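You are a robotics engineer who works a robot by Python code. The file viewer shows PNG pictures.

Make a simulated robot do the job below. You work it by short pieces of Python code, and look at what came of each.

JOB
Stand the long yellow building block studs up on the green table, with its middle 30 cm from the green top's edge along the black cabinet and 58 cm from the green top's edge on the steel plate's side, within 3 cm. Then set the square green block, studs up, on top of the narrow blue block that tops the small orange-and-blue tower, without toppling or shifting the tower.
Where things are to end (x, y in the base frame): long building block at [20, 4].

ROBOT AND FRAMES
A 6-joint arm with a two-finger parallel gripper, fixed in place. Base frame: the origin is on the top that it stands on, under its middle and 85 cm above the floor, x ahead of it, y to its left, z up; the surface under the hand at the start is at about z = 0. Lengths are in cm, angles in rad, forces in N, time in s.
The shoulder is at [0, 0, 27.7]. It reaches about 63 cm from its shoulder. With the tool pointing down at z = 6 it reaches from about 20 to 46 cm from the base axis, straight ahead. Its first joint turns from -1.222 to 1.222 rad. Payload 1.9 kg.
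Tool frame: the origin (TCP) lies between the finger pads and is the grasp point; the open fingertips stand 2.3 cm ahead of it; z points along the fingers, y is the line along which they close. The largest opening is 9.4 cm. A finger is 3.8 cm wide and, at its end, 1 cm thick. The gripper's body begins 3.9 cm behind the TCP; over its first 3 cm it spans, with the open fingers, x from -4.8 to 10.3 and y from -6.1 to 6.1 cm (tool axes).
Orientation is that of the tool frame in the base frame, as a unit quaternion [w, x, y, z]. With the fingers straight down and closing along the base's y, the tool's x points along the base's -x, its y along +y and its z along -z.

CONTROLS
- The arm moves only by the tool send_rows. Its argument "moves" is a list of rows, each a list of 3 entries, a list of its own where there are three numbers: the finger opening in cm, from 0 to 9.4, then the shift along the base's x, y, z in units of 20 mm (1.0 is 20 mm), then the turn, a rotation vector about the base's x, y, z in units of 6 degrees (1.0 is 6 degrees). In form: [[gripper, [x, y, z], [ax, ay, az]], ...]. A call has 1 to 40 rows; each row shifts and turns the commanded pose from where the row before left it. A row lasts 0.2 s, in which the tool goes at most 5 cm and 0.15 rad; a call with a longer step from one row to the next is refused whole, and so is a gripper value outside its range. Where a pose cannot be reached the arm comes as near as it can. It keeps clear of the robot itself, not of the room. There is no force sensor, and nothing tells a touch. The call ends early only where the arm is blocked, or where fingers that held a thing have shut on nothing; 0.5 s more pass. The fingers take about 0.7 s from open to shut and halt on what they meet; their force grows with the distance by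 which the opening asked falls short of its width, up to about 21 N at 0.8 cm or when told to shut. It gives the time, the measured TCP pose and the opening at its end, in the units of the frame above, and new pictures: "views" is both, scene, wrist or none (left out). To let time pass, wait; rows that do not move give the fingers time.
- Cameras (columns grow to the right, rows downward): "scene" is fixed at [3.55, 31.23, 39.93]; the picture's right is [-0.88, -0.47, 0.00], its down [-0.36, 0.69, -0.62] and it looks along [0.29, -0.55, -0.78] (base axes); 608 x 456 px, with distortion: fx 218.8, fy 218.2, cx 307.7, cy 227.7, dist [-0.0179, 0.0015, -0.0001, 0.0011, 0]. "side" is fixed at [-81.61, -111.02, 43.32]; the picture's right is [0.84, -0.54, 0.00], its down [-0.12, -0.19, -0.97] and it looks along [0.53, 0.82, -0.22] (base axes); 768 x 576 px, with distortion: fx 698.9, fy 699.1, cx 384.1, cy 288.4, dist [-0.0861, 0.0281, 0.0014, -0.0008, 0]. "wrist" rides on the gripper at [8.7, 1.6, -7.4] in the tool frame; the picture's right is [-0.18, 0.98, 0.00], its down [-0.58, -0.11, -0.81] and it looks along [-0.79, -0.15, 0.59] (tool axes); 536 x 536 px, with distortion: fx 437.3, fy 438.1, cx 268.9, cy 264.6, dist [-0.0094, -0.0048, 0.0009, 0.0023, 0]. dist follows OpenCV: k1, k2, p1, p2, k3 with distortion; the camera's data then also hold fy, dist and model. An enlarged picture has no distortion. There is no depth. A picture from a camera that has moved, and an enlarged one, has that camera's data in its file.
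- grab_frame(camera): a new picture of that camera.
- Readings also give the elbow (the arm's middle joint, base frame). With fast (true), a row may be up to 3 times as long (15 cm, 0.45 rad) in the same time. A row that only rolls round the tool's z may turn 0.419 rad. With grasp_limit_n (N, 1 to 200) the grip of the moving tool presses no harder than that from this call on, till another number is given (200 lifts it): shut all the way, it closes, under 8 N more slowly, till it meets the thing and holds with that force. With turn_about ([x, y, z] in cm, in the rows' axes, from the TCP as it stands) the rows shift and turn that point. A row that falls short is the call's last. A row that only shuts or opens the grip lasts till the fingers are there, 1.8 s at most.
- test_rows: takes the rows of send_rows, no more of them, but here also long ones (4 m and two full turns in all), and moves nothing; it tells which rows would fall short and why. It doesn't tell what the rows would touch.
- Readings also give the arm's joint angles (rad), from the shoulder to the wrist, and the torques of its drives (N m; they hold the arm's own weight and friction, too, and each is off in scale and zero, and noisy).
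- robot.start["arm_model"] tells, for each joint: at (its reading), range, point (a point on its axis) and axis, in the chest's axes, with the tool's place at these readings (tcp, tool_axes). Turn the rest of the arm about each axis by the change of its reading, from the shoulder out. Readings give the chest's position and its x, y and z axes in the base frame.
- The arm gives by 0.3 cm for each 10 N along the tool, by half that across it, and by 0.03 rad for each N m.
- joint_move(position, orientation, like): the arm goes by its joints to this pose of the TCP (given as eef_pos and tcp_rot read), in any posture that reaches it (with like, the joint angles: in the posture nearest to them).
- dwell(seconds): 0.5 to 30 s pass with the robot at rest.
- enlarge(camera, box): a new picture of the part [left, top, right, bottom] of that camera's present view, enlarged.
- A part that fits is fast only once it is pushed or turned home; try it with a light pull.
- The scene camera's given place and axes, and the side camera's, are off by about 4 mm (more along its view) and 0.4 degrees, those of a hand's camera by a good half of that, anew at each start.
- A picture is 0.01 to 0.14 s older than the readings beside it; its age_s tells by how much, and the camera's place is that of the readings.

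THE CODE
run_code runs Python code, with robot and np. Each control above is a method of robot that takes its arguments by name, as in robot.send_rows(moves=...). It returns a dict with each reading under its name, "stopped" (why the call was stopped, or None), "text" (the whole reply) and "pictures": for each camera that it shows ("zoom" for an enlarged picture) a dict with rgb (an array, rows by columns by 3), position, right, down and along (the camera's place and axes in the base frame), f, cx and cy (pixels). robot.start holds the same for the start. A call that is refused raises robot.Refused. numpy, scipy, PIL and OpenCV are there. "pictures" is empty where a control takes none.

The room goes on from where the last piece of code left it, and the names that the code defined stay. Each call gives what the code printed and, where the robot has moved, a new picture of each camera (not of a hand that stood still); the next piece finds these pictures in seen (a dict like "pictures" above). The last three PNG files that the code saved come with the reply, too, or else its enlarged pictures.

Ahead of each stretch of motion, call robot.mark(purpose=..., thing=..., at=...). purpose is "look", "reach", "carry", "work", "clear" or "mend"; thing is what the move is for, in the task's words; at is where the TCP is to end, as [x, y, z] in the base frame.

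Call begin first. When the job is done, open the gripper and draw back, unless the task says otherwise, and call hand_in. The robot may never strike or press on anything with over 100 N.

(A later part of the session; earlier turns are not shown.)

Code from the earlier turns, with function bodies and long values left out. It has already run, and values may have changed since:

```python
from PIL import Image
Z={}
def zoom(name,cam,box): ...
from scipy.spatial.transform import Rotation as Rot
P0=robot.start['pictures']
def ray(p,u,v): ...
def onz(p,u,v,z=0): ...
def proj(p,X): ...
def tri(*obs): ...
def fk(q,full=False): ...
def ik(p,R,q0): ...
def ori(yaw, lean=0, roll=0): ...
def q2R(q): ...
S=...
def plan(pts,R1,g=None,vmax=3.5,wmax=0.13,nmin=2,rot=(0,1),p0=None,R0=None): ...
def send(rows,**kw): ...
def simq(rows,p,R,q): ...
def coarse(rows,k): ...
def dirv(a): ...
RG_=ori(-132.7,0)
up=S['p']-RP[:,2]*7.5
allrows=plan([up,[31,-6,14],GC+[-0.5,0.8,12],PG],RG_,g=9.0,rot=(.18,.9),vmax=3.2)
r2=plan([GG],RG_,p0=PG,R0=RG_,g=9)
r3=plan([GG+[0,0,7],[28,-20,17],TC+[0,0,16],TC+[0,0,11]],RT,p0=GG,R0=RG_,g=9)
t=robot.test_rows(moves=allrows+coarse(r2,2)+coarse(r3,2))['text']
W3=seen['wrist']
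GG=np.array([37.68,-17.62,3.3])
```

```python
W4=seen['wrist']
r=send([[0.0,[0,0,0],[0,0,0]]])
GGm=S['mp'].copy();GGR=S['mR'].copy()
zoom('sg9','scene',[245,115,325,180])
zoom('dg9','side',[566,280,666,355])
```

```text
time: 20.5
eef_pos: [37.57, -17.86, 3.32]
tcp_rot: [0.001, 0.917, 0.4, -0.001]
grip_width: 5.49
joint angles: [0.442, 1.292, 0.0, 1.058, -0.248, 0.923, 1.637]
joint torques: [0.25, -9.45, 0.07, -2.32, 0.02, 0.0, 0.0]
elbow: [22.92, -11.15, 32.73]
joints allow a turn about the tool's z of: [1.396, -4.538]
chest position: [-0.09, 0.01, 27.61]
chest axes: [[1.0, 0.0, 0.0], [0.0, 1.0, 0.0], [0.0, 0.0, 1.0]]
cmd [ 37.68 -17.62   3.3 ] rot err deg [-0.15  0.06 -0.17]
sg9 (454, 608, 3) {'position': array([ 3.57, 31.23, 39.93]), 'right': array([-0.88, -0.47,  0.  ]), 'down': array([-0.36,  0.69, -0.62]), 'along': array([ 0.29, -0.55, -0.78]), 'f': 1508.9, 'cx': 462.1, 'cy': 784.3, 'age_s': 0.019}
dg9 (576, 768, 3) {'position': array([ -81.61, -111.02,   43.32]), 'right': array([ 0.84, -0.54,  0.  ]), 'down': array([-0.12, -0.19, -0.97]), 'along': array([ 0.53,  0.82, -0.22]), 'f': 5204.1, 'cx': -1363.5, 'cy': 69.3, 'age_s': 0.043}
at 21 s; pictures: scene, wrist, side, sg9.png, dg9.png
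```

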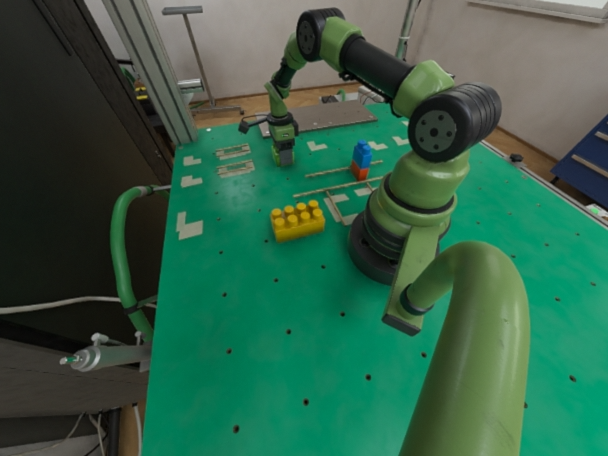

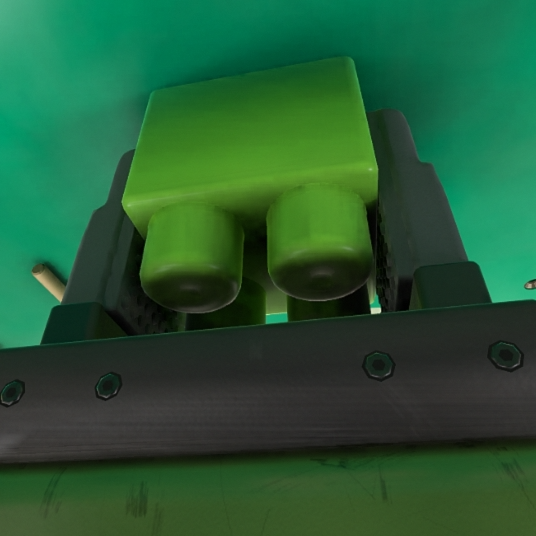

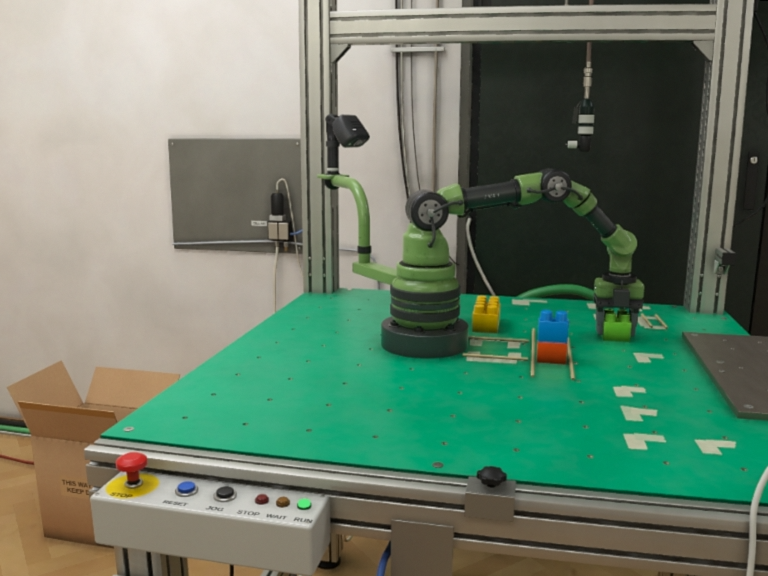

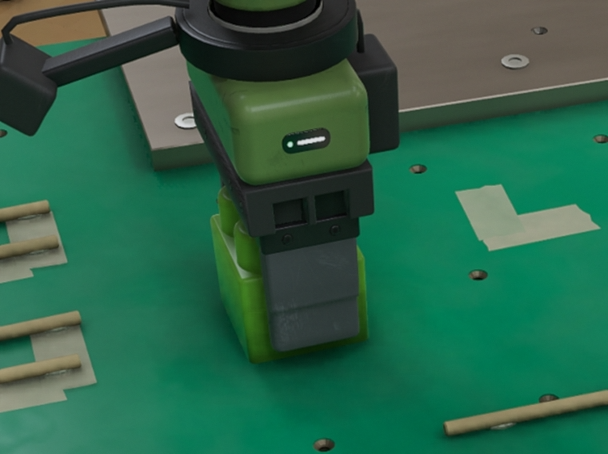

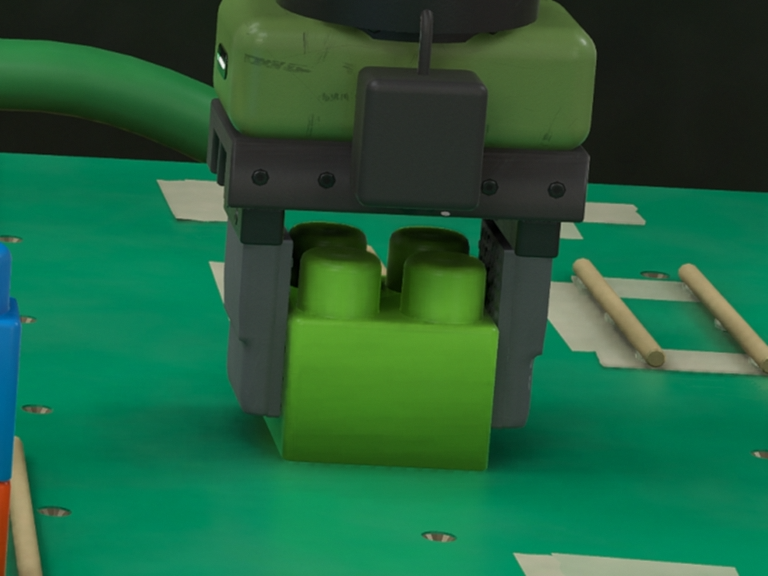

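```python
TC=np.array([14.4,-21.35,0]);RT=ori(-135.3,0)
MID=np.array([28.5,-19.2,15.0]);RM=ori(-134,28)
HOV=TC-0.25*RT[:,0]+[0,0,14.4]
ra=plan([GG+[-0.4,-0.1,3.5],MID],RM,rot=(.15,1),vmax=2.6,wmax=.12)
rb=plan([HOV+[3,0.4,1.6],HOV],RT,p0=MID,R0=RM,rot=(0,.65),vmax=2.2,wmax=.12)
t=robot.test_rows(moves=ra+rb)['text'];print(len(ra),len(rb),t)
print(simq(ra+rb,S['p'],S['R'],S['q']))
if 'every row' in t:
    robot.mark(purpose='carry',thing='square green block',at=(HOV-[0,0,1.3]).tolist())
    r=send(ra)
    c=proj(P0['side'],S['mp']+S['mR'][:,2]*1.5)[0]
    zoom('du','side',[int(c[0]-40),int(c[1]-30),int(c[0]+40),int(c[1]+30)])
```

```text
8 9 every row is in reach
[[ 0.44  1.26  0.    1.07 -0.25  0.95  1.63  0.  ]
 [ 0.43  1.2   0.    1.1  -0.29  0.99  1.64  0.  ]
 [ 0.41  1.15  0.    1.12 -0.42  1.07  1.7   0.  ]
 [ 0.39  1.08  0.    1.17 -0.54  1.14  1.76  0.  ]
 [ 0.38  1.01  0.    1.26 -0.65  1.18  1.82  0.  ]
 [ 0.38  0.94  0.    1.37 -0.74  1.2   1.88  0.  ]
 [ 0.38  0.88  0.    1.47 -0.82  1.21  1.93  0.  ]
 [ 0.38  0.85  0.    1.53 -0.86  1.2   1.97  0.  ]
 [ 0.41  0.8   0.    1.6  -0.82  1.13  1.97  0.  ]
 [ 0.47  0.74  0.    1.71 -0.74  1.01  1.94  0.  ]
 [ 0.55  0.67  0.    1.82 -0.63  0.88  1.87  0.  ]
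 [ 0.65  0.6   0.    1.92 -0.47  0.76  1.72  0.  ]
 [ 0.77  0.56  0.    2.   -0.28  0.68  1.5   0.  ]
 [ 0.86  0.53  0.    2.06 -0.16  0.64  1.34  0.  ]
 [ 0.92  0.51  0.    2.11 -0.15  0.6   1.29  0.  ]
 [ 0.96  0.52  0.    2.15 -0.14  0.54  1.27  0.  ]
 [ 0.98  0.54  0.    2.18 -0.13  0.5   1.25  0.  ]]
time: 22.7
eef_pos: [28.35, -19.44, 14.88]
tcp_rot: [0.095, 0.894, 0.378, -0.222]
grip_width: 5.49
joint angles: [0.387, 0.85, 0.0, 1.539, -0.864, 1.194, 1.974]
joint torques: [0.24, -8.24, -0.02, -1.81, -0.38, 0.24, 0.02]
elbow: [19.34, -7.99, 43.04]
joints allow a turn about the tool's z of: [1.047, -4.887]
chest position: [-0.09, 0.01, 27.61]
chest axes: [[1.0, 0.0, 0.0], [0.0, 1.0, 0.0], [0.0, 0.0, 1.0]]
cmd [ 28.5 -19.2  15. ] rot err deg [-0.04 -0.12 -0.13]
du (576, 768, 3) {'position': array([ -81.61, -111.02,   43.32]), 'right': array([ 0.84, -0.54,  0.  ]), 'down': array([-0.12, -0.19, -0.97]), 'along': array([ 0.53,  0.82, -0.22]), 'f': 6535.5, 'cx': -1597.7, 'cy': 368.6, 'age_s': 0.02}
at 23 s; pictures: scene, wrist, side, du.png
```

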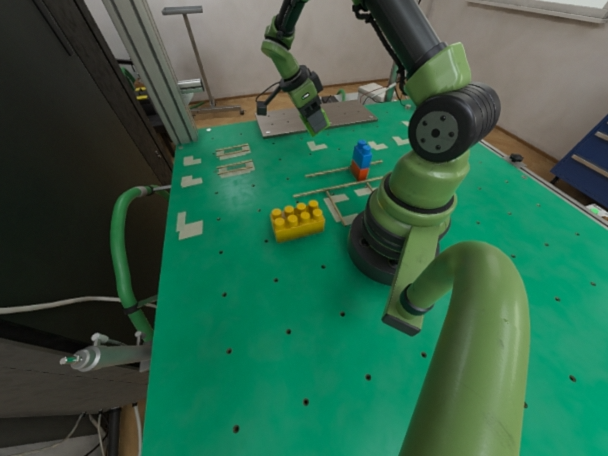

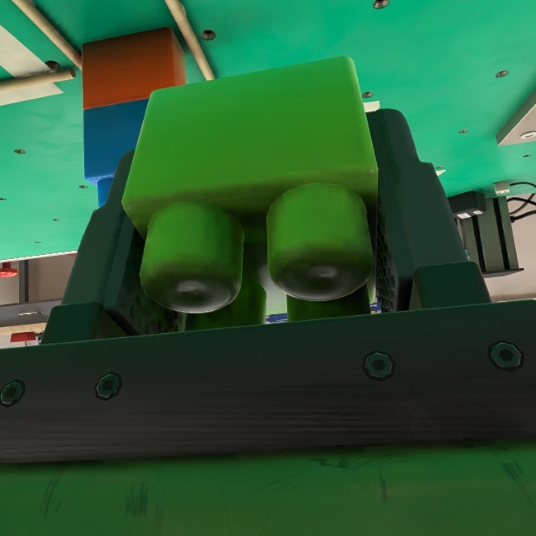

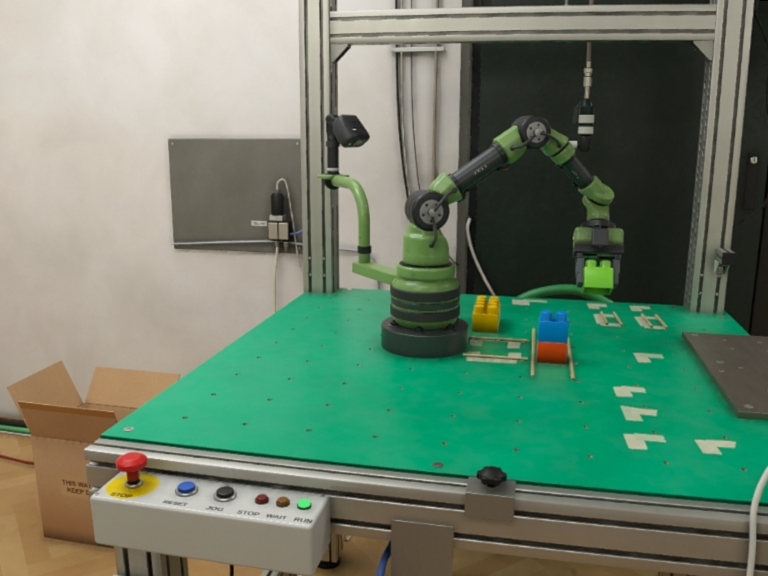

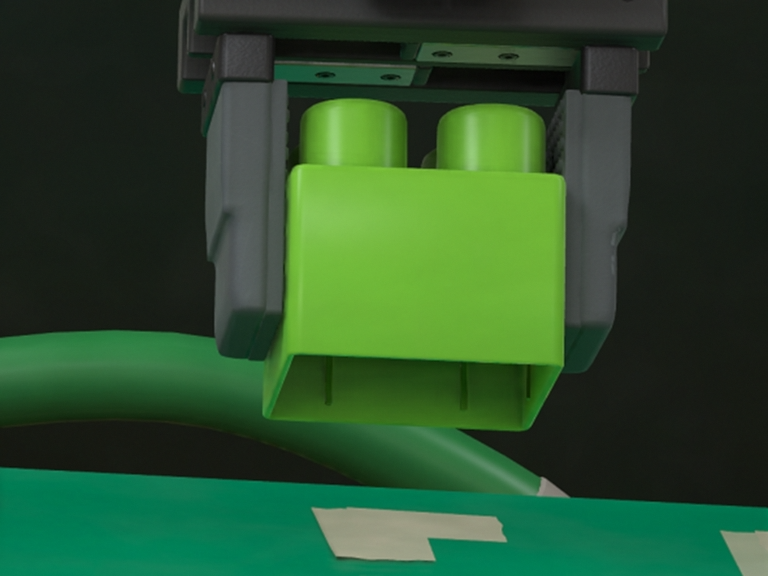

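```python
W5=seen['wrist']
p=zoom('du2','side',[577,275,617,305])
Image.fromarray((255*(p['rgb']/255.)**0.55).astype('uint8')).save('du2.png')
zoom('wt','wrist',[50,10,250,210])
zoom('su','scene',[290,95,400,190])
print('tower by wrist',onz(W5,82,43),onz(W5,170,26))
```

```text
du2 (576, 768, 3) {'position': array([ -81.61, -111.02,   43.32]), 'right': array([ 0.84, -0.54,  0.  ]), 'down': array([-0.12, -0.19, -0.97]), 'along': array([ 0.53,  0.82, -0.22]), 'f': 10729.1, 'cx': -2913.4, 'cy': 264.9, 'age_s': 0.02}
wt (536, 536, 3) {'position': array([ 37.41, -12.46,  17.49]), 'right': array([ 0.59, -0.8 ,  0.09]), 'down': array([-0.17, -0.02,  0.98]), 'along': array([-0.79, -0.6 , -0.15]), 'f': 1154.7, 'cx': 585.9, 'cy': 679.5, 'age_s': 0.027}
su (454, 608, 3) {'position': array([ 3.57, 31.23, 39.93]), 'right': array([-0.88, -0.47,  0.  ]), 'down': array([-0.36,  0.69, -0.62]), 'along': array([ 0.29, -0.55, -0.78]), 'f': 1031.4, 'cx': 127.1, 'cy': 632.5, 'age_s': 0.03}
tower by wrist [ 13.35 -18.61   0.  ] [ 17.14 -22.43   0.  ]
at 23 s; pictures: du2.png, wt.png, su.png
```

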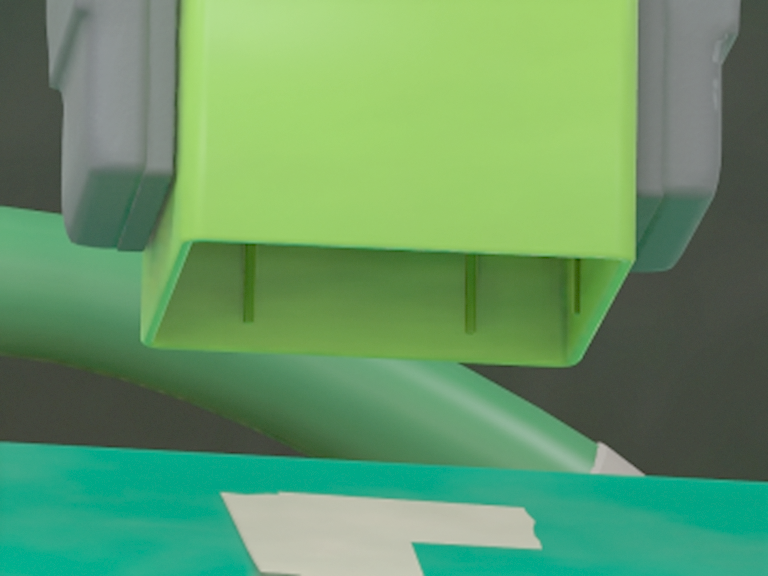

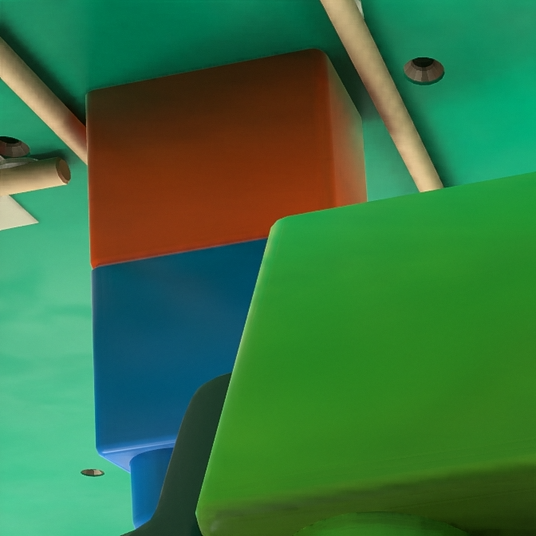

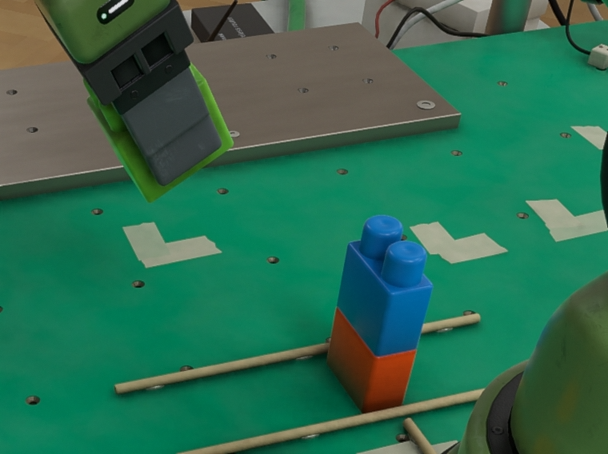

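```python
HOV=np.array([14.42,-21.36,13.95])
rb=plan([HOV+[3,0.4,1.7],HOV],RT,rot=(0,.62),vmax=2.2,wmax=.12)
robot.mark(purpose='carry',thing='square green block',at=[14.42,-21.36,11.7])
r=send(rb)
zoom('sh','scene',[330,105,410,185])
zoom('dh3','side',[505,270,609,348])
```

```text
time: 24.9
eef_pos: [14.37, -21.29, 13.89]
tcp_rot: [0.003, 0.925, 0.38, 0.0]
grip_width: 5.49
joint angles: [0.979, 0.552, 0.0, 2.19, -0.112, 0.457, 1.262]
joint torques: [0.13, -5.69, 0.12, -1.23, -0.06, -0.11, 0.06]
elbow: [8.67, -12.8, 48.54]
joints allow a turn about the tool's z of: [1.745, -4.189]
chest position: [-0.09, 0.01, 27.61]
chest axes: [[1.0, 0.0, 0.0], [0.0, 1.0, 0.0], [0.0, 0.0, 1.0]]
cmd [ 14.42 -21.36  13.95] rot err deg [-0.32 -0.13 -0.03]
sh (454, 608, 3) {'position': array([ 3.57, 31.23, 39.93]), 'right': array([-0.88, -0.47,  0.  ]), 'down': array([-0.36,  0.69, -0.62]), 'along': array([ 0.29, -0.55, -0.78]), 'f': 1224.6, 'cx': -46.9, 'cy': 694.2, 'age_s': 0.041}
dh3 (576, 768, 3) {'position': array([ -81.61, -111.02,   43.32]), 'right': array([ 0.84, -0.54,  0.  ]), 'down': array([-0.12, -0.19, -0.97]), 'along': array([ 0.53,  0.82, -0.22]), 'f': 5068.9, 'cx': -879.4, 'cy': 137.9, 'age_s': 0.031}
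at 25 s; pictures: scene, wrist, side, sh.png, dh3.png
```

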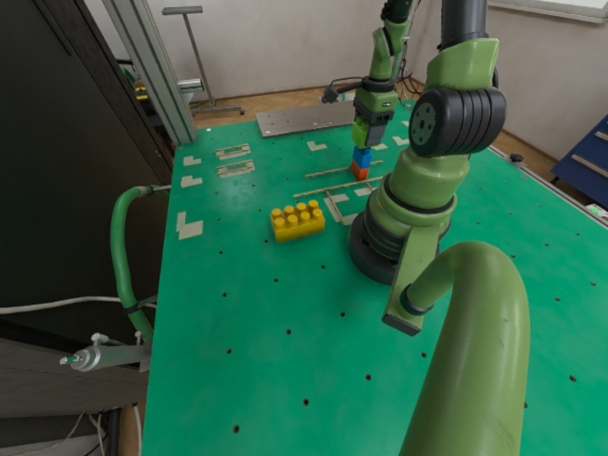

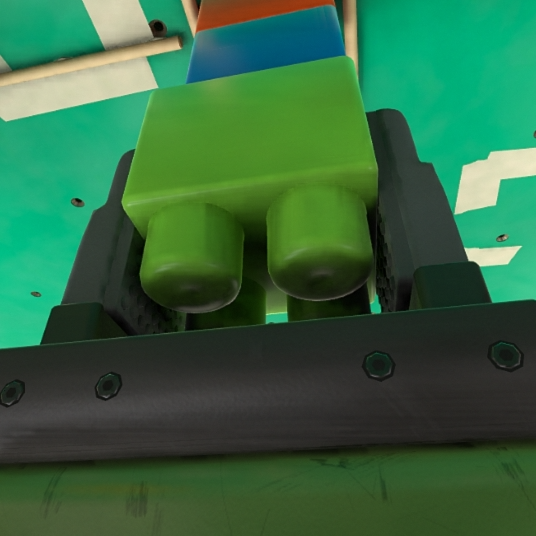

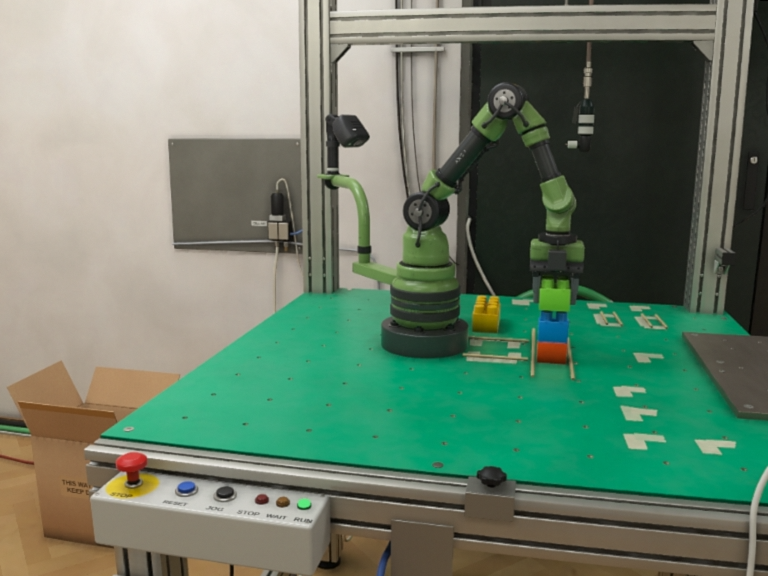

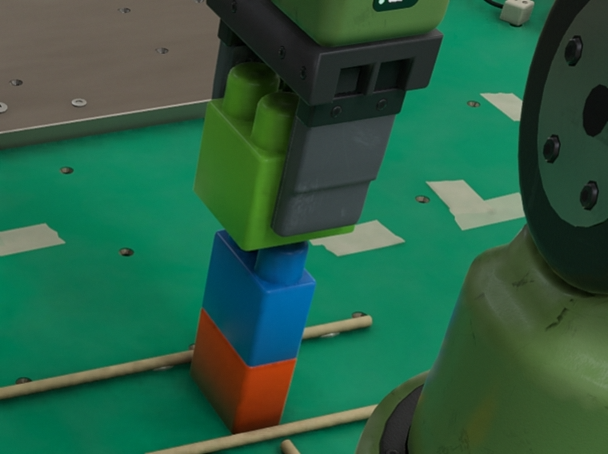

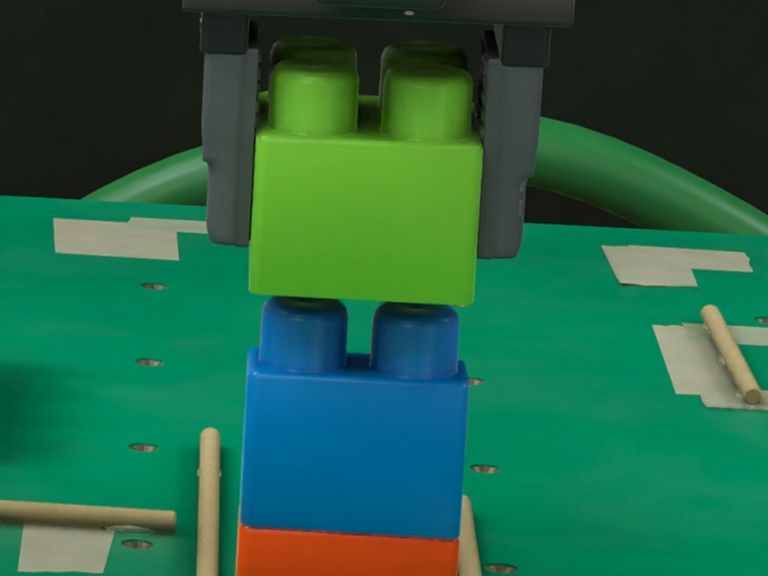

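```python
W6=seen['wrist']
zoom('sh2','scene',[342,117,394,169])
zoom('dh4','side',[518,287,590,341])
zoom('wh','wrist',[130,0,380,250])
```

```text
sh2 (454, 608, 3) {'position': array([ 3.57, 31.23, 39.93]), 'right': array([-0.88, -0.47,  0.  ]), 'down': array([-0.36,  0.69, -0.62]), 'along': array([ 0.29, -0.55, -0.78]), 'f': 1884.9, 'cx': -217.9, 'cy': 962.0, 'age_s': 0.041}
dh4 (576, 768, 3) {'position': array([ -81.61, -111.02,   43.32]), 'right': array([ 0.84, -0.54,  0.  ]), 'down': array([-0.12, -0.19, -0.97]), 'along': array([ 0.53,  0.82, -0.22]), 'f': 7332.0, 'cx': -1410.2, 'cy': 18.1, 'age_s': 0.031}
wh (536, 536, 3) {'position': array([ 21.66, -16.38,  21.44]), 'right': array([ 0.56, -0.83,  0.01]), 'down': array([-0.49, -0.33,  0.81]), 'along': array([-0.67, -0.45, -0.59]), 'f': 930.6, 'cx': 299.1, 'cy': 566.9, 'age_s': 0.038}
at 25 s; pictures: sh2.png, dh4.png, wh.png
```

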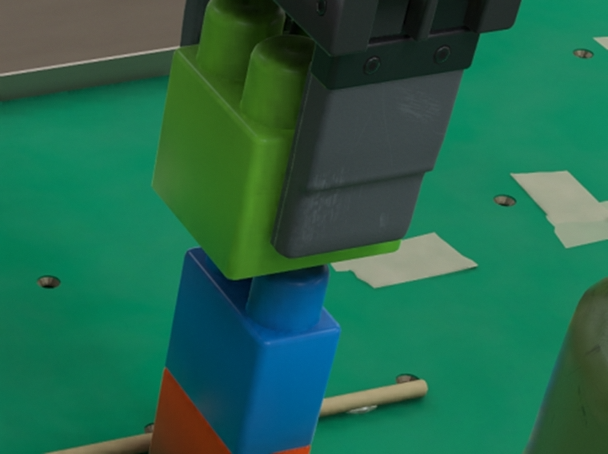

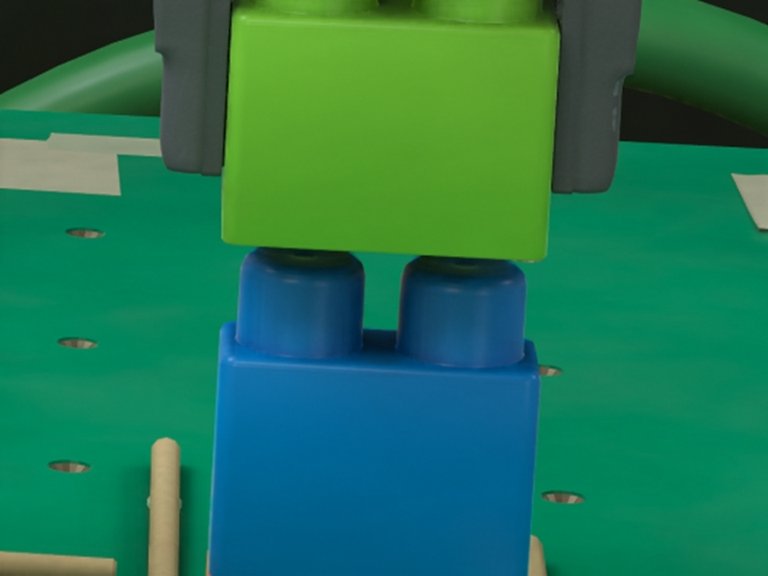

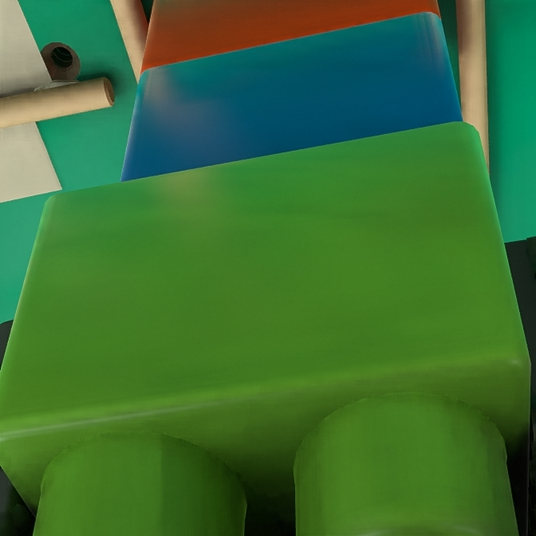

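```python
eu=dirv(-45.3);en=dirv(44.7)
def onplane(p,uu,vv,X0,nn):
    o,d=ray(p,uu,vv);return o+d*((X0-o)@nn)/(d@nn)
def loc(X,C): return np.array([(X-C)@eu,(X-C)@en,X[2]]).round(3)
Cf=np.array([14.87,-21.48,0])
def edge(img,row,c0,c1):
    a=img[row-2:row+3,c0:c1].astype(float).mean(0);g=np.linalg.norm(np.diff(a,axis=0),axis=1);k=g.argmax();lo=max(0,k-3);w=g[lo:k+4]**2
    return c0+0.5+(np.arange(lo,lo+len(w))*w).sum()/w.sum()
np.set_printoptions(precision=3)
p=Z['dh4'];im=p['rgb']
for name,row,l,rr,dn in [('green',225,222,548,-2.65),('green',205,223,549,-2.65),('stud',310,238,525,0),('blue',400,217,538,-1.25),('blue',520,212,533,-1.25)]:
    a=edge(im,row,l-8,l+8);b=edge(im,row,rr-8,rr+8)
    A=loc(onplane(p,a,row,Cf+dn*en,en),Cf);B=loc(onplane(p,b,row,Cf+dn*en,en),Cf)
    print(name,round(a,1),round(b,1),A,B,'mid',(A[0]+B[0])/2,'w',B[0]-A[0])
print('view dir',np.degrees(np.arctan2(*(Cf-p['position'])[[1,0]])))
p=Z['sh2']
for name,q in [('g front bottom',(230,281)),('g back bottom',(400,250)),('b front top',(261,341)),('b back top',(341,326)),('b front low',(241,453)),('b back low',(312,445))]:
    print(name,loc(onplane(p,*q,Cf-2.8*eu,eu),Cf))
for name,q in [('g far bottom',(151,185)),('b far top',(187,249)),('b far low',(164,367))]:
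    print(name,loc(onplane(p,*q,Cf+2.8*eu,eu),Cf))
p=Z['wh'];Cw=S['mp']*[1,1,0]
zb=S['mp'][2]-GGm[2]
for name,qs,z in [('green bottom',[(47,194),(476,120)],zb),('blue bottom',[(140,70),(439,10)],4.2)]:
    A,B=[loc(onz(p,*q,z),Cw) for q in qs];print(name,A,B,(A+B)/2,np.linalg.norm(B-A),np.degrees(np.arctan2(B[1]-A[1],B[0]-A[0])))
imT=p['rgb'].transpose(1,0,2)
for name,(x0,y0,x1,y1),z in [('green',(140,178,430,127),zb),('blue',(160,66,410,16),4.2)]:
    xs=np.arange(x0,x1,10);pts=[]
    for x in xs:
        y=int(y0+(y1-y0)*(x-x0)/(x1-x0));pts.append(loc(onz(p,x,edge(imT,x,y-7,y+8),z),Cw))
    pts=np.array(pts);c=np.polyfit(pts[:,0],pts[:,1],1);print(name,np.degrees(c[0]),c[1])
```

```text
green 221.2 548.0 [-2.903 -2.65  10.616] [ 2.682 -2.65  10.927] mid -0.11050000000000004 w 5.585
green 221.1 549.0 [-2.923 -2.65  10.981] [ 2.677 -2.65  11.289] mid -0.123 w 5.6
stud 237.1 525.2 [-2.518 -0.     8.375] [2.519 0.    8.668] mid 0.000500000000000167 w 5.037
blue 215.6 539.2 [-2.828 -1.25   7.012] [ 2.792 -1.25   7.356] mid -0.018000000000000016 w 5.619999999999999
blue 209.5 531.1 [-2.827 -1.25   4.762] [ 2.779 -1.25   5.126] mid -0.02400000000000002 w 5.606
view dir 42.86341049903381
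g front bottom [-2.8    2.853 10.324]
g back bottom [-2.8   -2.5   10.357]
b front top [-2.8    1.411  8.126]
b back top [-2.8   -1.187  8.137]
b front low [-2.8    1.227  4.152]
b back low [-2.8   -1.26   3.923]
g far bottom [ 2.8    2.786 10.223]
b far top [2.8   1.171 7.849]
b far low [2.8   1.226 3.626]
green bottom [-2.706  2.599 10.57 ] [ 2.702  2.551 10.57 ] [-0.002  2.575 10.57 ] 5.408213013556326 -0.5085290682321045
blue bottom [-2.624  1.056  4.2  ] [2.762 1.065 4.2  ] [0.069 1.06  4.2  ] 5.386007519489738 0.0957410946283522
green -0.02393113228145794 2.5882319199760073
blue 0.27841615206021464 1.0745245188963435
at 25 s; pictures: none, as the robot has not moved
```

```python
RT2=Rot.from_rotvec(np.radians([0.12,0.12,0.2])).as_matrix()@RT
r=send(plan([S['p']+0.09*eu-0.11*en+[0,0,-0.8]],RT2,vmax=0.35))
def check(tag):
    zoom('s'+tag,'scene',[342,117,394,169]);p=zoom('d'+tag,'side',[518,287,590,341]);zoom('w'+tag,'wrist',[130,0,380,250])
    im=p['rgb'];dz=13.89-S['mp'][2];r0=int(220+dz*55);sh=int(round(dz*3.2))
    for name,row,l,rr,dn in [('green',r0,222-sh,549-sh,-2.65),('green',r0-15,223-sh,550-sh,-2.65),('blue',440,214,537,-1.25),('blue',520,210,532,-1.25)]:
        a=edge(im,row,l-12,l+14);b=edge(im,row,rr-12,rr+14)
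        A=loc(onplane(p,a,row,Cf+dn*en,en),Cf);B=loc(onplane(p,b,row,Cf+dn*en,en),Cf)
        print(name,round(a,1),round(b,1),'mid',round((A[0]+B[0])/2,3),'w',round(B[0]-A[0],3))
check('a')
```

```text
time: 26.2
eef_pos: [14.28, -21.71, 13.18]
tcp_rot: [0.0, 0.925, 0.381, 0.001]
grip_width: 5.49
joint angles: [0.99, 0.586, 0.0, 2.175, -0.106, 0.442, 1.253]
joint torques: [0.12, -5.75, -0.03, -1.54, -0.05, 0.01, -0.02]
elbow: [8.83, -13.79, 47.53]
joints allow a turn about the tool's z of: [1.745, -4.189]
chest position: [-0.09, 0.01, 27.61]
chest axes: [[1.0, 0.0, 0.0], [0.0, 1.0, 0.0], [0.0, 0.0, 1.0]]
cmd [ 14.405 -21.501  13.15 ] rot err deg [-0.076 -0.226 -0.127]
sa (454, 608, 3) {'position': array([ 3.57, 31.23, 39.93]), 'right': array([-0.884, -0.467,  0.   ]), 'down': array([-0.364,  0.691, -0.625]), 'along': array([ 0.291, -0.553, -0.781]), 'f': 1884.9, 'cx': -217.9, 'cy': 962.0, 'age_s': 0.038}
da (576, 768, 3) {'position': array([ -81.61, -111.02,   43.32]), 'right': array([ 0.839, -0.544,  0.   ]), 'down': array([-0.122, -0.188, -0.975]), 'along': array([ 0.53 ,  0.818, -0.225]), 'f': 7332.0, 'cx': -1410.2, 'cy': 18.1, 'age_s': 0.028}
wa (536, 536, 3) {'position': array([ 21.64, -16.77,  20.69]), 'right': array([ 0.561, -0.828, -0.002]), 'down': array([-0.49 , -0.335,  0.805]), 'along': array([-0.667, -0.451, -0.593]), 'f': 930.6, 'cx': 299.1, 'cy': 566.9, 'age_s': 0.035}
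green 229.9 558.2 mid 0.084 w 5.612
green 229.9 559.0 mid 0.076 w 5.624
blue 213.9 536.7 mid -0.016 w 5.613
blue 209.5 531.1 mid -0.024 w 5.606
at 26 s; pictures: scene, wrist, side, sa.png, da.png, wa.png
```

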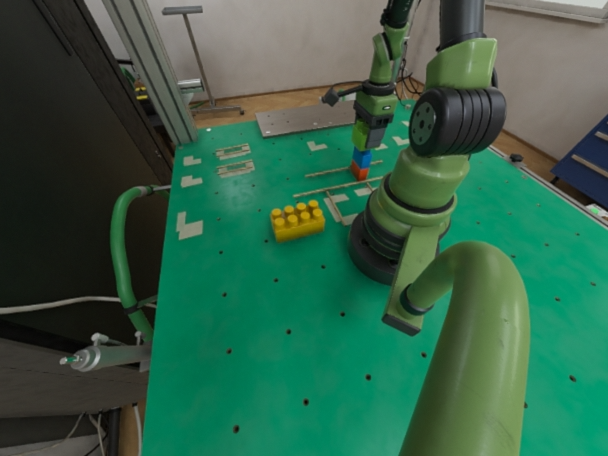

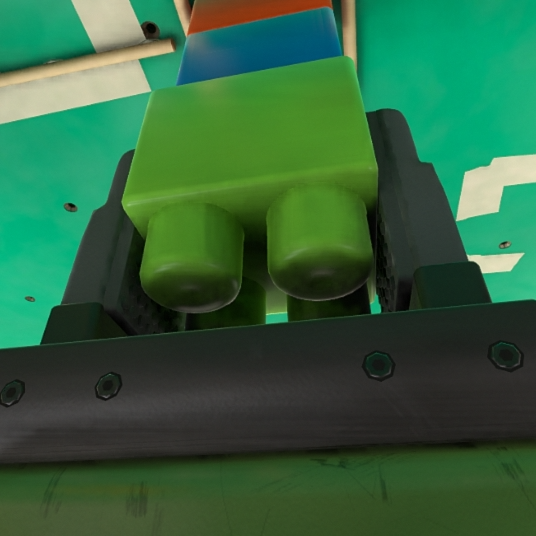

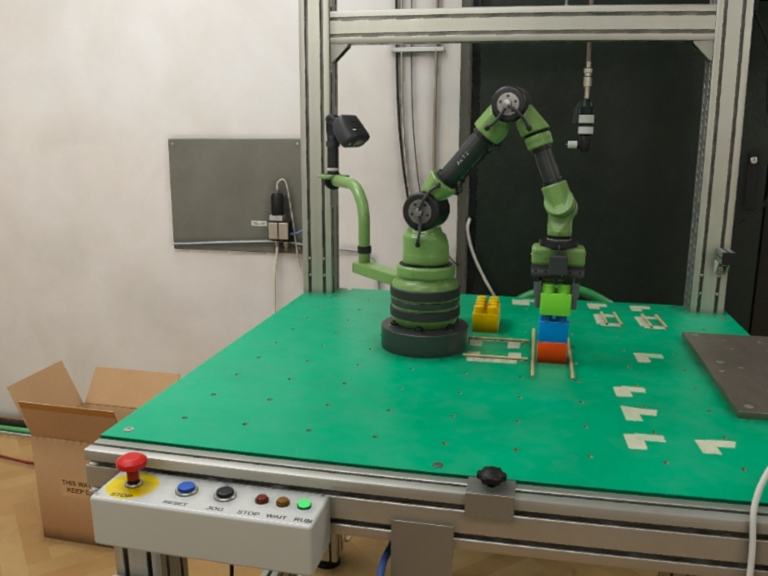

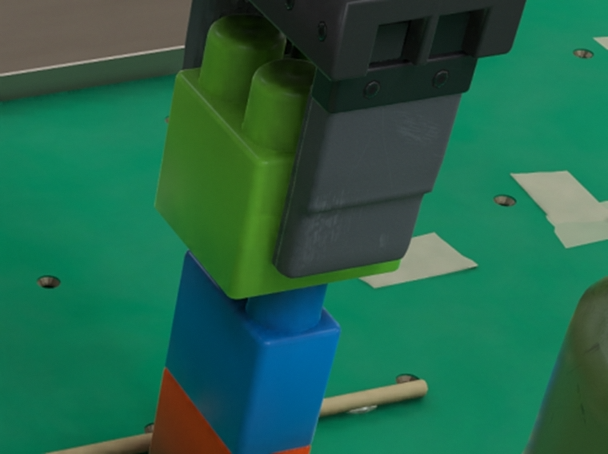

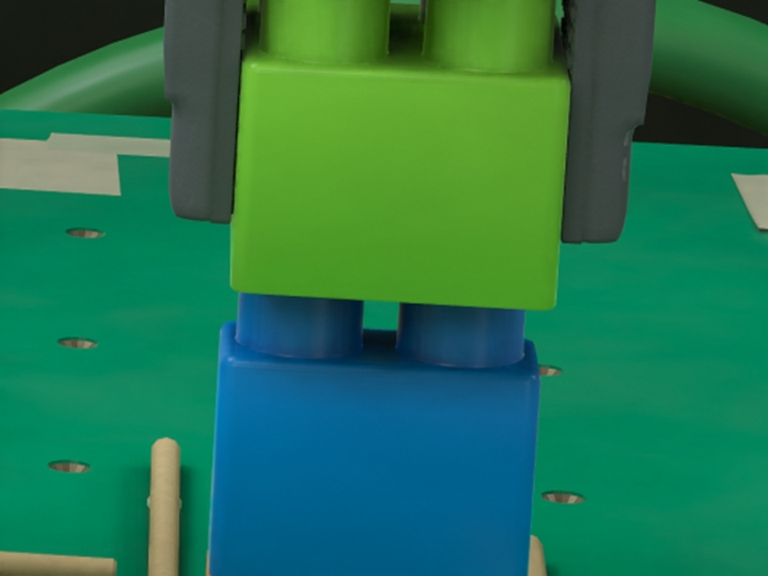

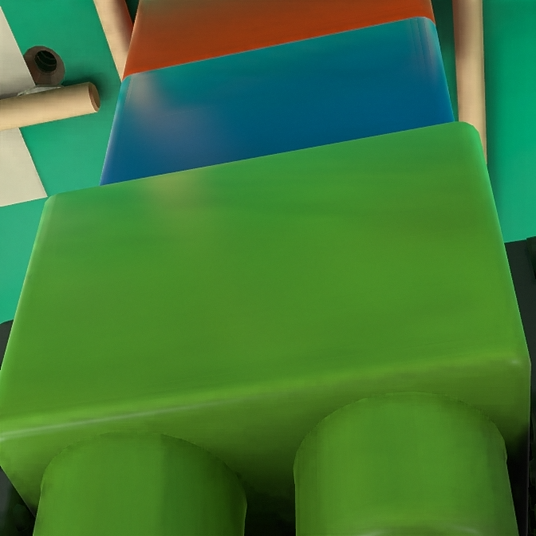

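```python
p=Z['sa']
for name,q in [('g front bottom',(232,300)),('g back bottom',(398,269))]:
    print(name,loc(onplane(p,*q,Cf-2.72*eu,eu),Cf))
def wristrel(p,gl,bl,gc,bc):
    Cw=S['mp']*[1,1,0];zb=S['mp'][2]-GGm[2];imT=p['rgb'].transpose(1,0,2)
    for name,(x0,y0,x1,y1),z,cs,hw in [('green',gl,zb,gc,2.8),('blue',bl,4.2,bc,1.39)]:
        pts=[]
        for x in np.arange(x0,x1,10):
            y=int(y0+(y1-y0)*(x-x0)/(x1-x0));pts.append(loc(onz(p,x,edge(imT,x,max(0,y-7),y+8),z),Cw))
        pts=np.array(pts);c=np.polyfit(pts[:,0],pts[:,1],1)
        print(name,'yaw',np.degrees(c[0]).round(2),'en',(c[1]-hw).round(3),'eu',np.mean([loc(onz(p,*q,z),Cw)[0] for q in cs]).round(3))
wristrel(Z['wa'],(140,178,430,127),(150,70,410,19),[(47,194),(476,120)],[(122,75),(433,14)])
```

```text
g front bottom [-2.72   2.613  9.634]
g back bottom [-2.72  -2.671  9.68 ]
green yaw 0.25 en -0.096 eu -0.044
blue yaw 0.33 en 0.074 eu -0.166
at 26 s; pictures: none, as the robot has not moved
```

```python
r=send(plan([S['p']-0.07*eu+0.06*en+[0,0,-0.2],S['p']-0.08*eu+0.08*en+[0,0,-0.7]],RT2,vmax=0.25))
check('b')
```

```text
time: 27.5
eef_pos: [14.29, -21.55, 12.5]
tcp_rot: [-0.001, 0.925, 0.381, 0.002]
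grip_width: 5.49
joint angles: [0.986, 0.614, 0.0, 2.182, -0.096, 0.405, 1.264]
joint torques: [0.59, -5.74, -0.01, -1.16, 0.07, -0.11, 0.01]
elbow: [9.66, -14.12, 47.27]
joints allow a turn about the tool's z of: [1.745, -4.189]
chest position: [-0.09, 0.01, 27.61]
chest axes: [[1.0, 0.0, 0.0], [0.0, 1.0, 0.0], [0.0, 0.0, 1.0]]
cmd [ 14.406 -21.388  12.45 ] rot err deg [ 0.073 -0.288 -0.128]
sb (454, 608, 3) {'position': array([ 3.57, 31.23, 39.93]), 'right': array([-0.884, -0.467,  0.   ]), 'down': array([-0.364,  0.691, -0.625]), 'along': array([ 0.291, -0.553, -0.781]), 'f': 1884.9, 'cx': -217.9, 'cy': 962.0, 'age_s': 0.018}
db (576, 768, 3) {'position': array([ -81.61, -111.02,   43.32]), 'right': array([ 0.839, -0.544,  0.   ]), 'down': array([-0.122, -0.188, -0.975]), 'along': array([ 0.53 ,  0.818, -0.225]), 'f': 7332.0, 'cx': -1410.2, 'cy': 18.1, 'age_s': 0.042}
wb (536, 536, 3) {'position': array([ 21.7 , -16.73,  20.04]), 'right': array([ 0.562, -0.827, -0.004]), 'down': array([-0.489, -0.336,  0.805]), 'along': array([-0.667, -0.451, -0.594]), 'f': 930.6, 'cx': 299.1, 'cy': 566.9, 'age_s': 0.048}
green 222.7 550.6 mid -0.007 w 5.614
green 222.8 552.3 mid -0.006 w 5.636
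blue 213.9 536.6 mid -0.016 w 5.612
blue 209.4 531.0 mid -0.025 w 5.606
at 27 s; pictures: scene, wrist, side, sb.png, db.png, wb.png
```

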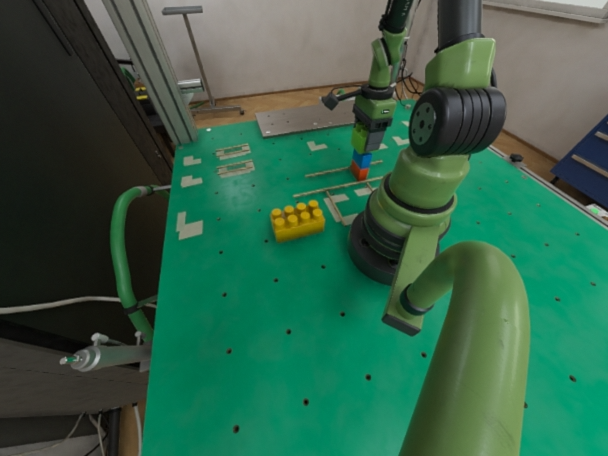

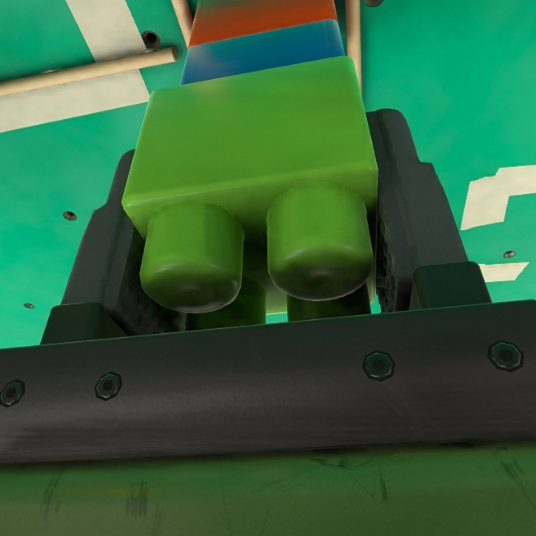

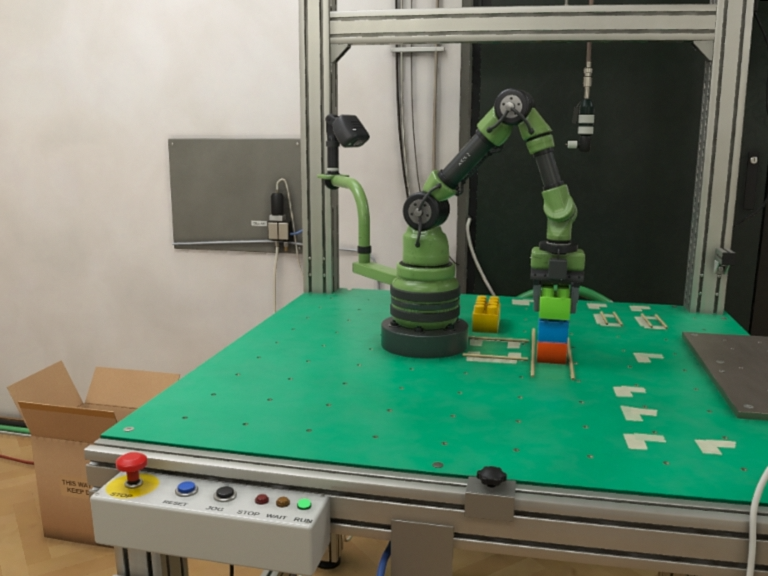

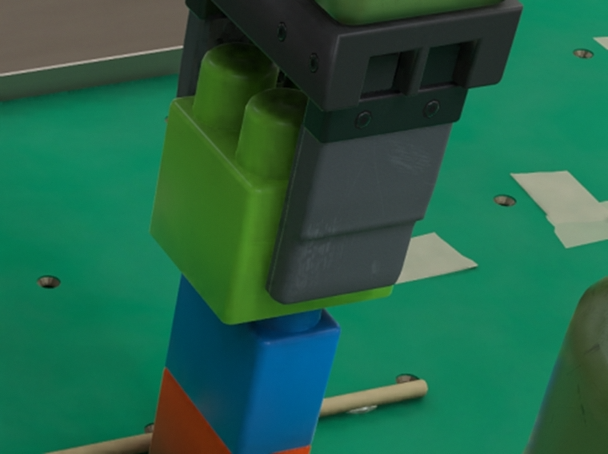

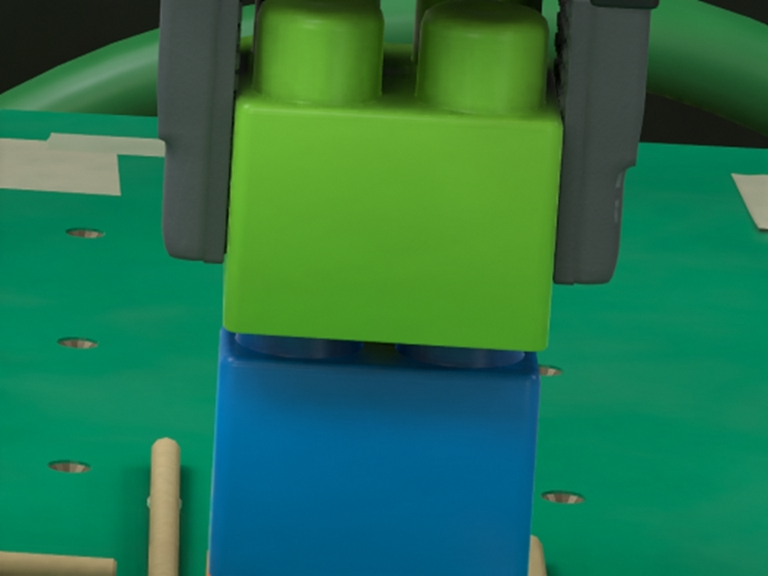

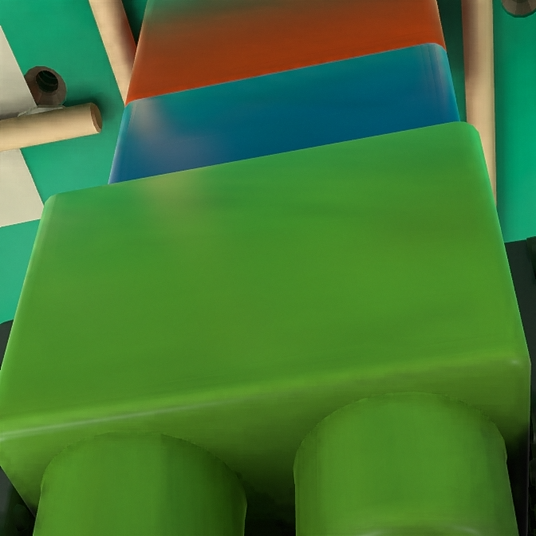

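```python
r=send(plan([S['p']-0.01*eu+[0,0,-0.84]],RT2,vmax=0.25))
check('c')
```

```text
time: 28.8
eef_pos: [14.41, -21.63, 11.63]
tcp_rot: [0.0, 0.925, 0.381, 0.001]
grip_width: 5.49
joint angles: [0.984, 0.641, 0.0, 2.183, -0.087, 0.372, 1.276]
joint torques: [0.13, -5.3, -0.06, -1.1, 0.1, -0.13, 0.06]
elbow: [9.57, -14.3, 46.88]
joints allow a turn about the tool's z of: [1.745, -4.189]
chest position: [-0.09, 0.01, 27.61]
chest axes: [[1.0, 0.0, 0.0], [0.0, 1.0, 0.0], [0.0, 0.0, 1.0]]
cmd [ 14.399 -21.381  11.61 ] rot err deg [-0.076 -0.226 -0.127]
sc (454, 608, 3) {'position': array([ 3.57, 31.23, 39.93]), 'right': array([-0.884, -0.467,  0.   ]), 'down': array([-0.364,  0.691, -0.625]), 'along': array([ 0.291, -0.553, -0.781]), 'f': 1884.9, 'cx': -217.9, 'cy': 962.0, 'age_s': 0.015}
dc (576, 768, 3) {'position': array([ -81.61, -111.02,   43.32]), 'right': array([ 0.839, -0.544,  0.   ]), 'down': array([-0.122, -0.188, -0.975]), 'along': array([ 0.53 ,  0.818, -0.225]), 'f': 7332.0, 'cx': -1410.2, 'cy': 18.1, 'age_s': 0.038}
wc (536, 536, 3) {'position': array([ 21.61, -16.53,  19.19]), 'right': array([ 0.562, -0.827, -0.003]), 'down': array([-0.489, -0.336,  0.805]), 'along': array([-0.667, -0.451, -0.593]), 'f': 930.6, 'cx': 299.1, 'cy': 566.9, 'age_s': 0.045}
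green 222.0 548.4 mid 0.016 w 5.595
green 220.6 549.6 mid 0.0 w 5.638
blue 213.9 536.6 mid -0.016 w 5.613
blue 209.1 530.8 mid -0.03 w 5.609
at 29 s; pictures: scene, wrist, side, sc.png, dc.png, wc.png
```

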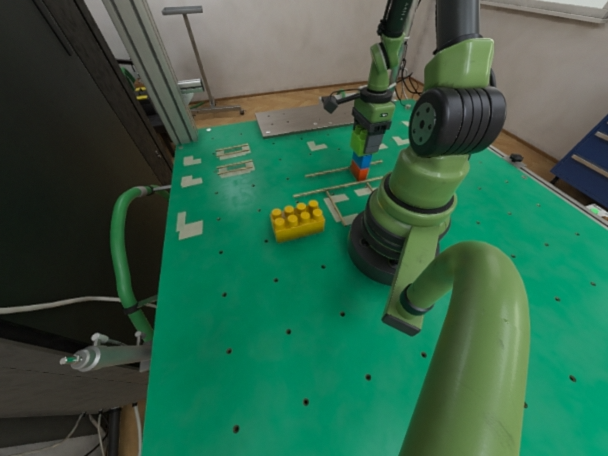

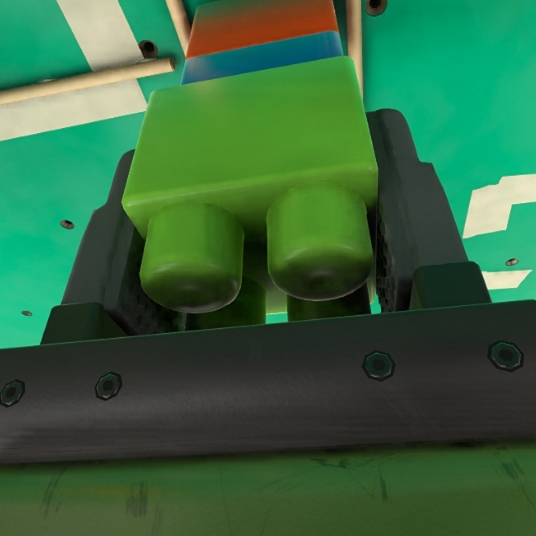

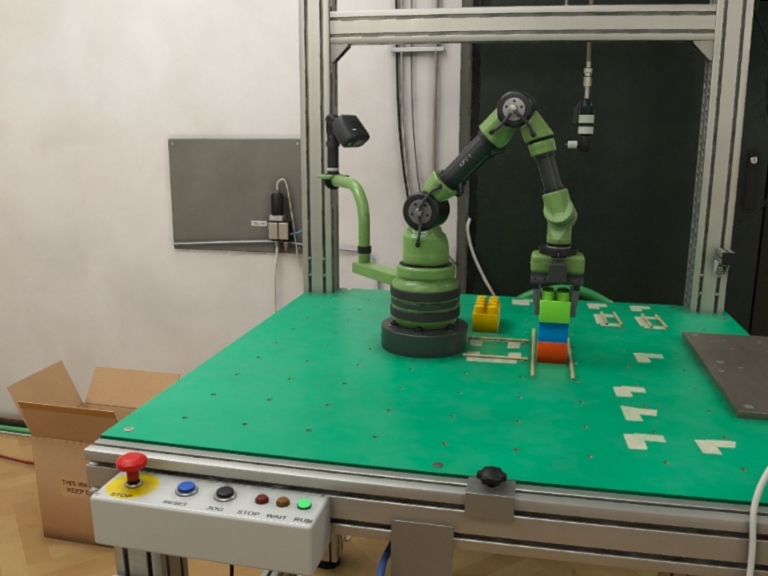

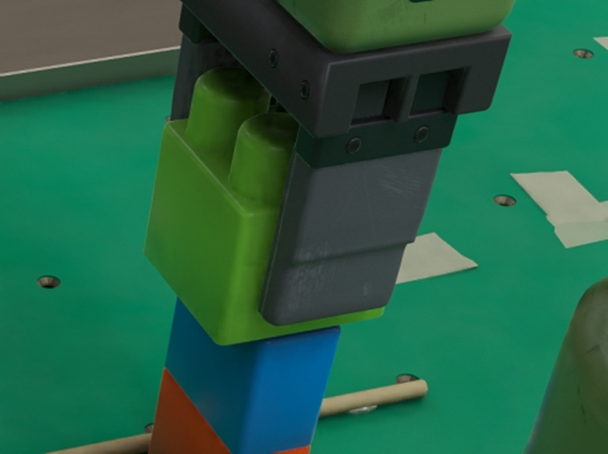

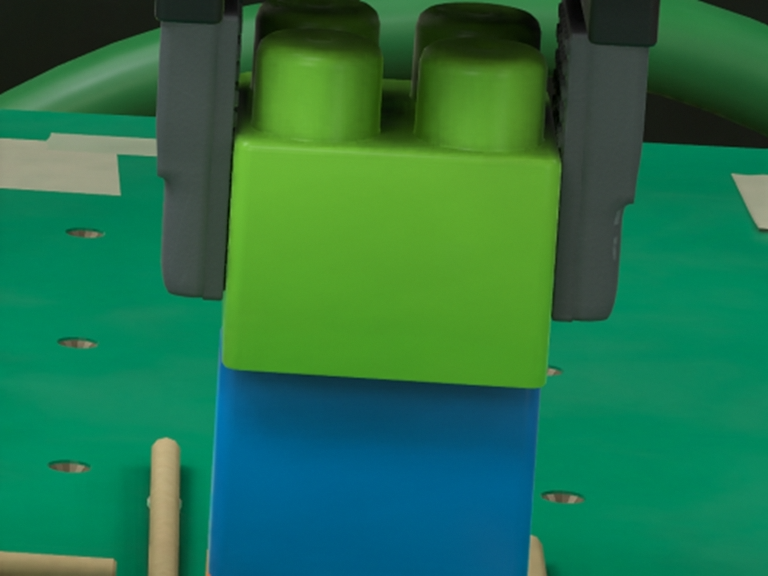

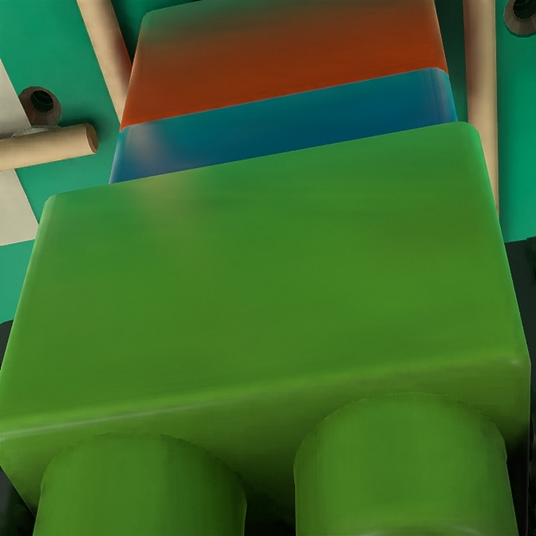

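```python
for tag,row in [('dh4',253),('da',302),('db',341),('dc',378)]:
    p=Z[tag];imT=p['rgb'].transpose(1,0,2);v=edge(imT,320,row-14,row+8)
    print(tag,v,loc(onplane(p,320,v,Cf-2.8*en,en),Cf))
p=Z['dt7'];imT=p['rgb'].transpose(1,0,2)
for row in (356,553):
    v=edge(imT,315,row-8,row+8);print('tower seam/bottom',v,loc(onplane(p,315,v,Cf-1.39*en,en),Cf))
wristrel(Z['wc'],(140,178,430,127),(150,120,410,72),[(47,194),(476,120)],[(120,127),(446,66)])
zoom('se','scene',[350,135,386,162])
```

```text
dh4 249.0860198585905 [-1.184 -2.8   10.311]
da 297.07207249506996 [-1.139 -2.8    9.437]
db 337.8885477905211 [-1.101 -2.8    8.692]
dc 374.5978384071418 [-1.066 -2.8    8.02 ]
tower seam/bottom 356.17980678035445 [-1.229 -1.39   3.672]
tower seam/bottom 553.9363701714697 [-1.017 -1.39  -0.487]
green yaw 0.36 en -0.127 eu -0.279
blue yaw 0.45 en -0.056 eu -0.312
se (454, 608, 3) {'position': array([ 3.57, 31.23, 39.93]), 'right': array([-0.884, -0.467,  0.   ]), 'down': array([-0.364,  0.691, -0.625]), 'along': array([ 0.291, -0.553, -0.781]), 'f': 3260.0, 'cx': -597.2, 'cy': 1414.3, 'age_s': 0.015}
at 29 s; pictures: se.png
```

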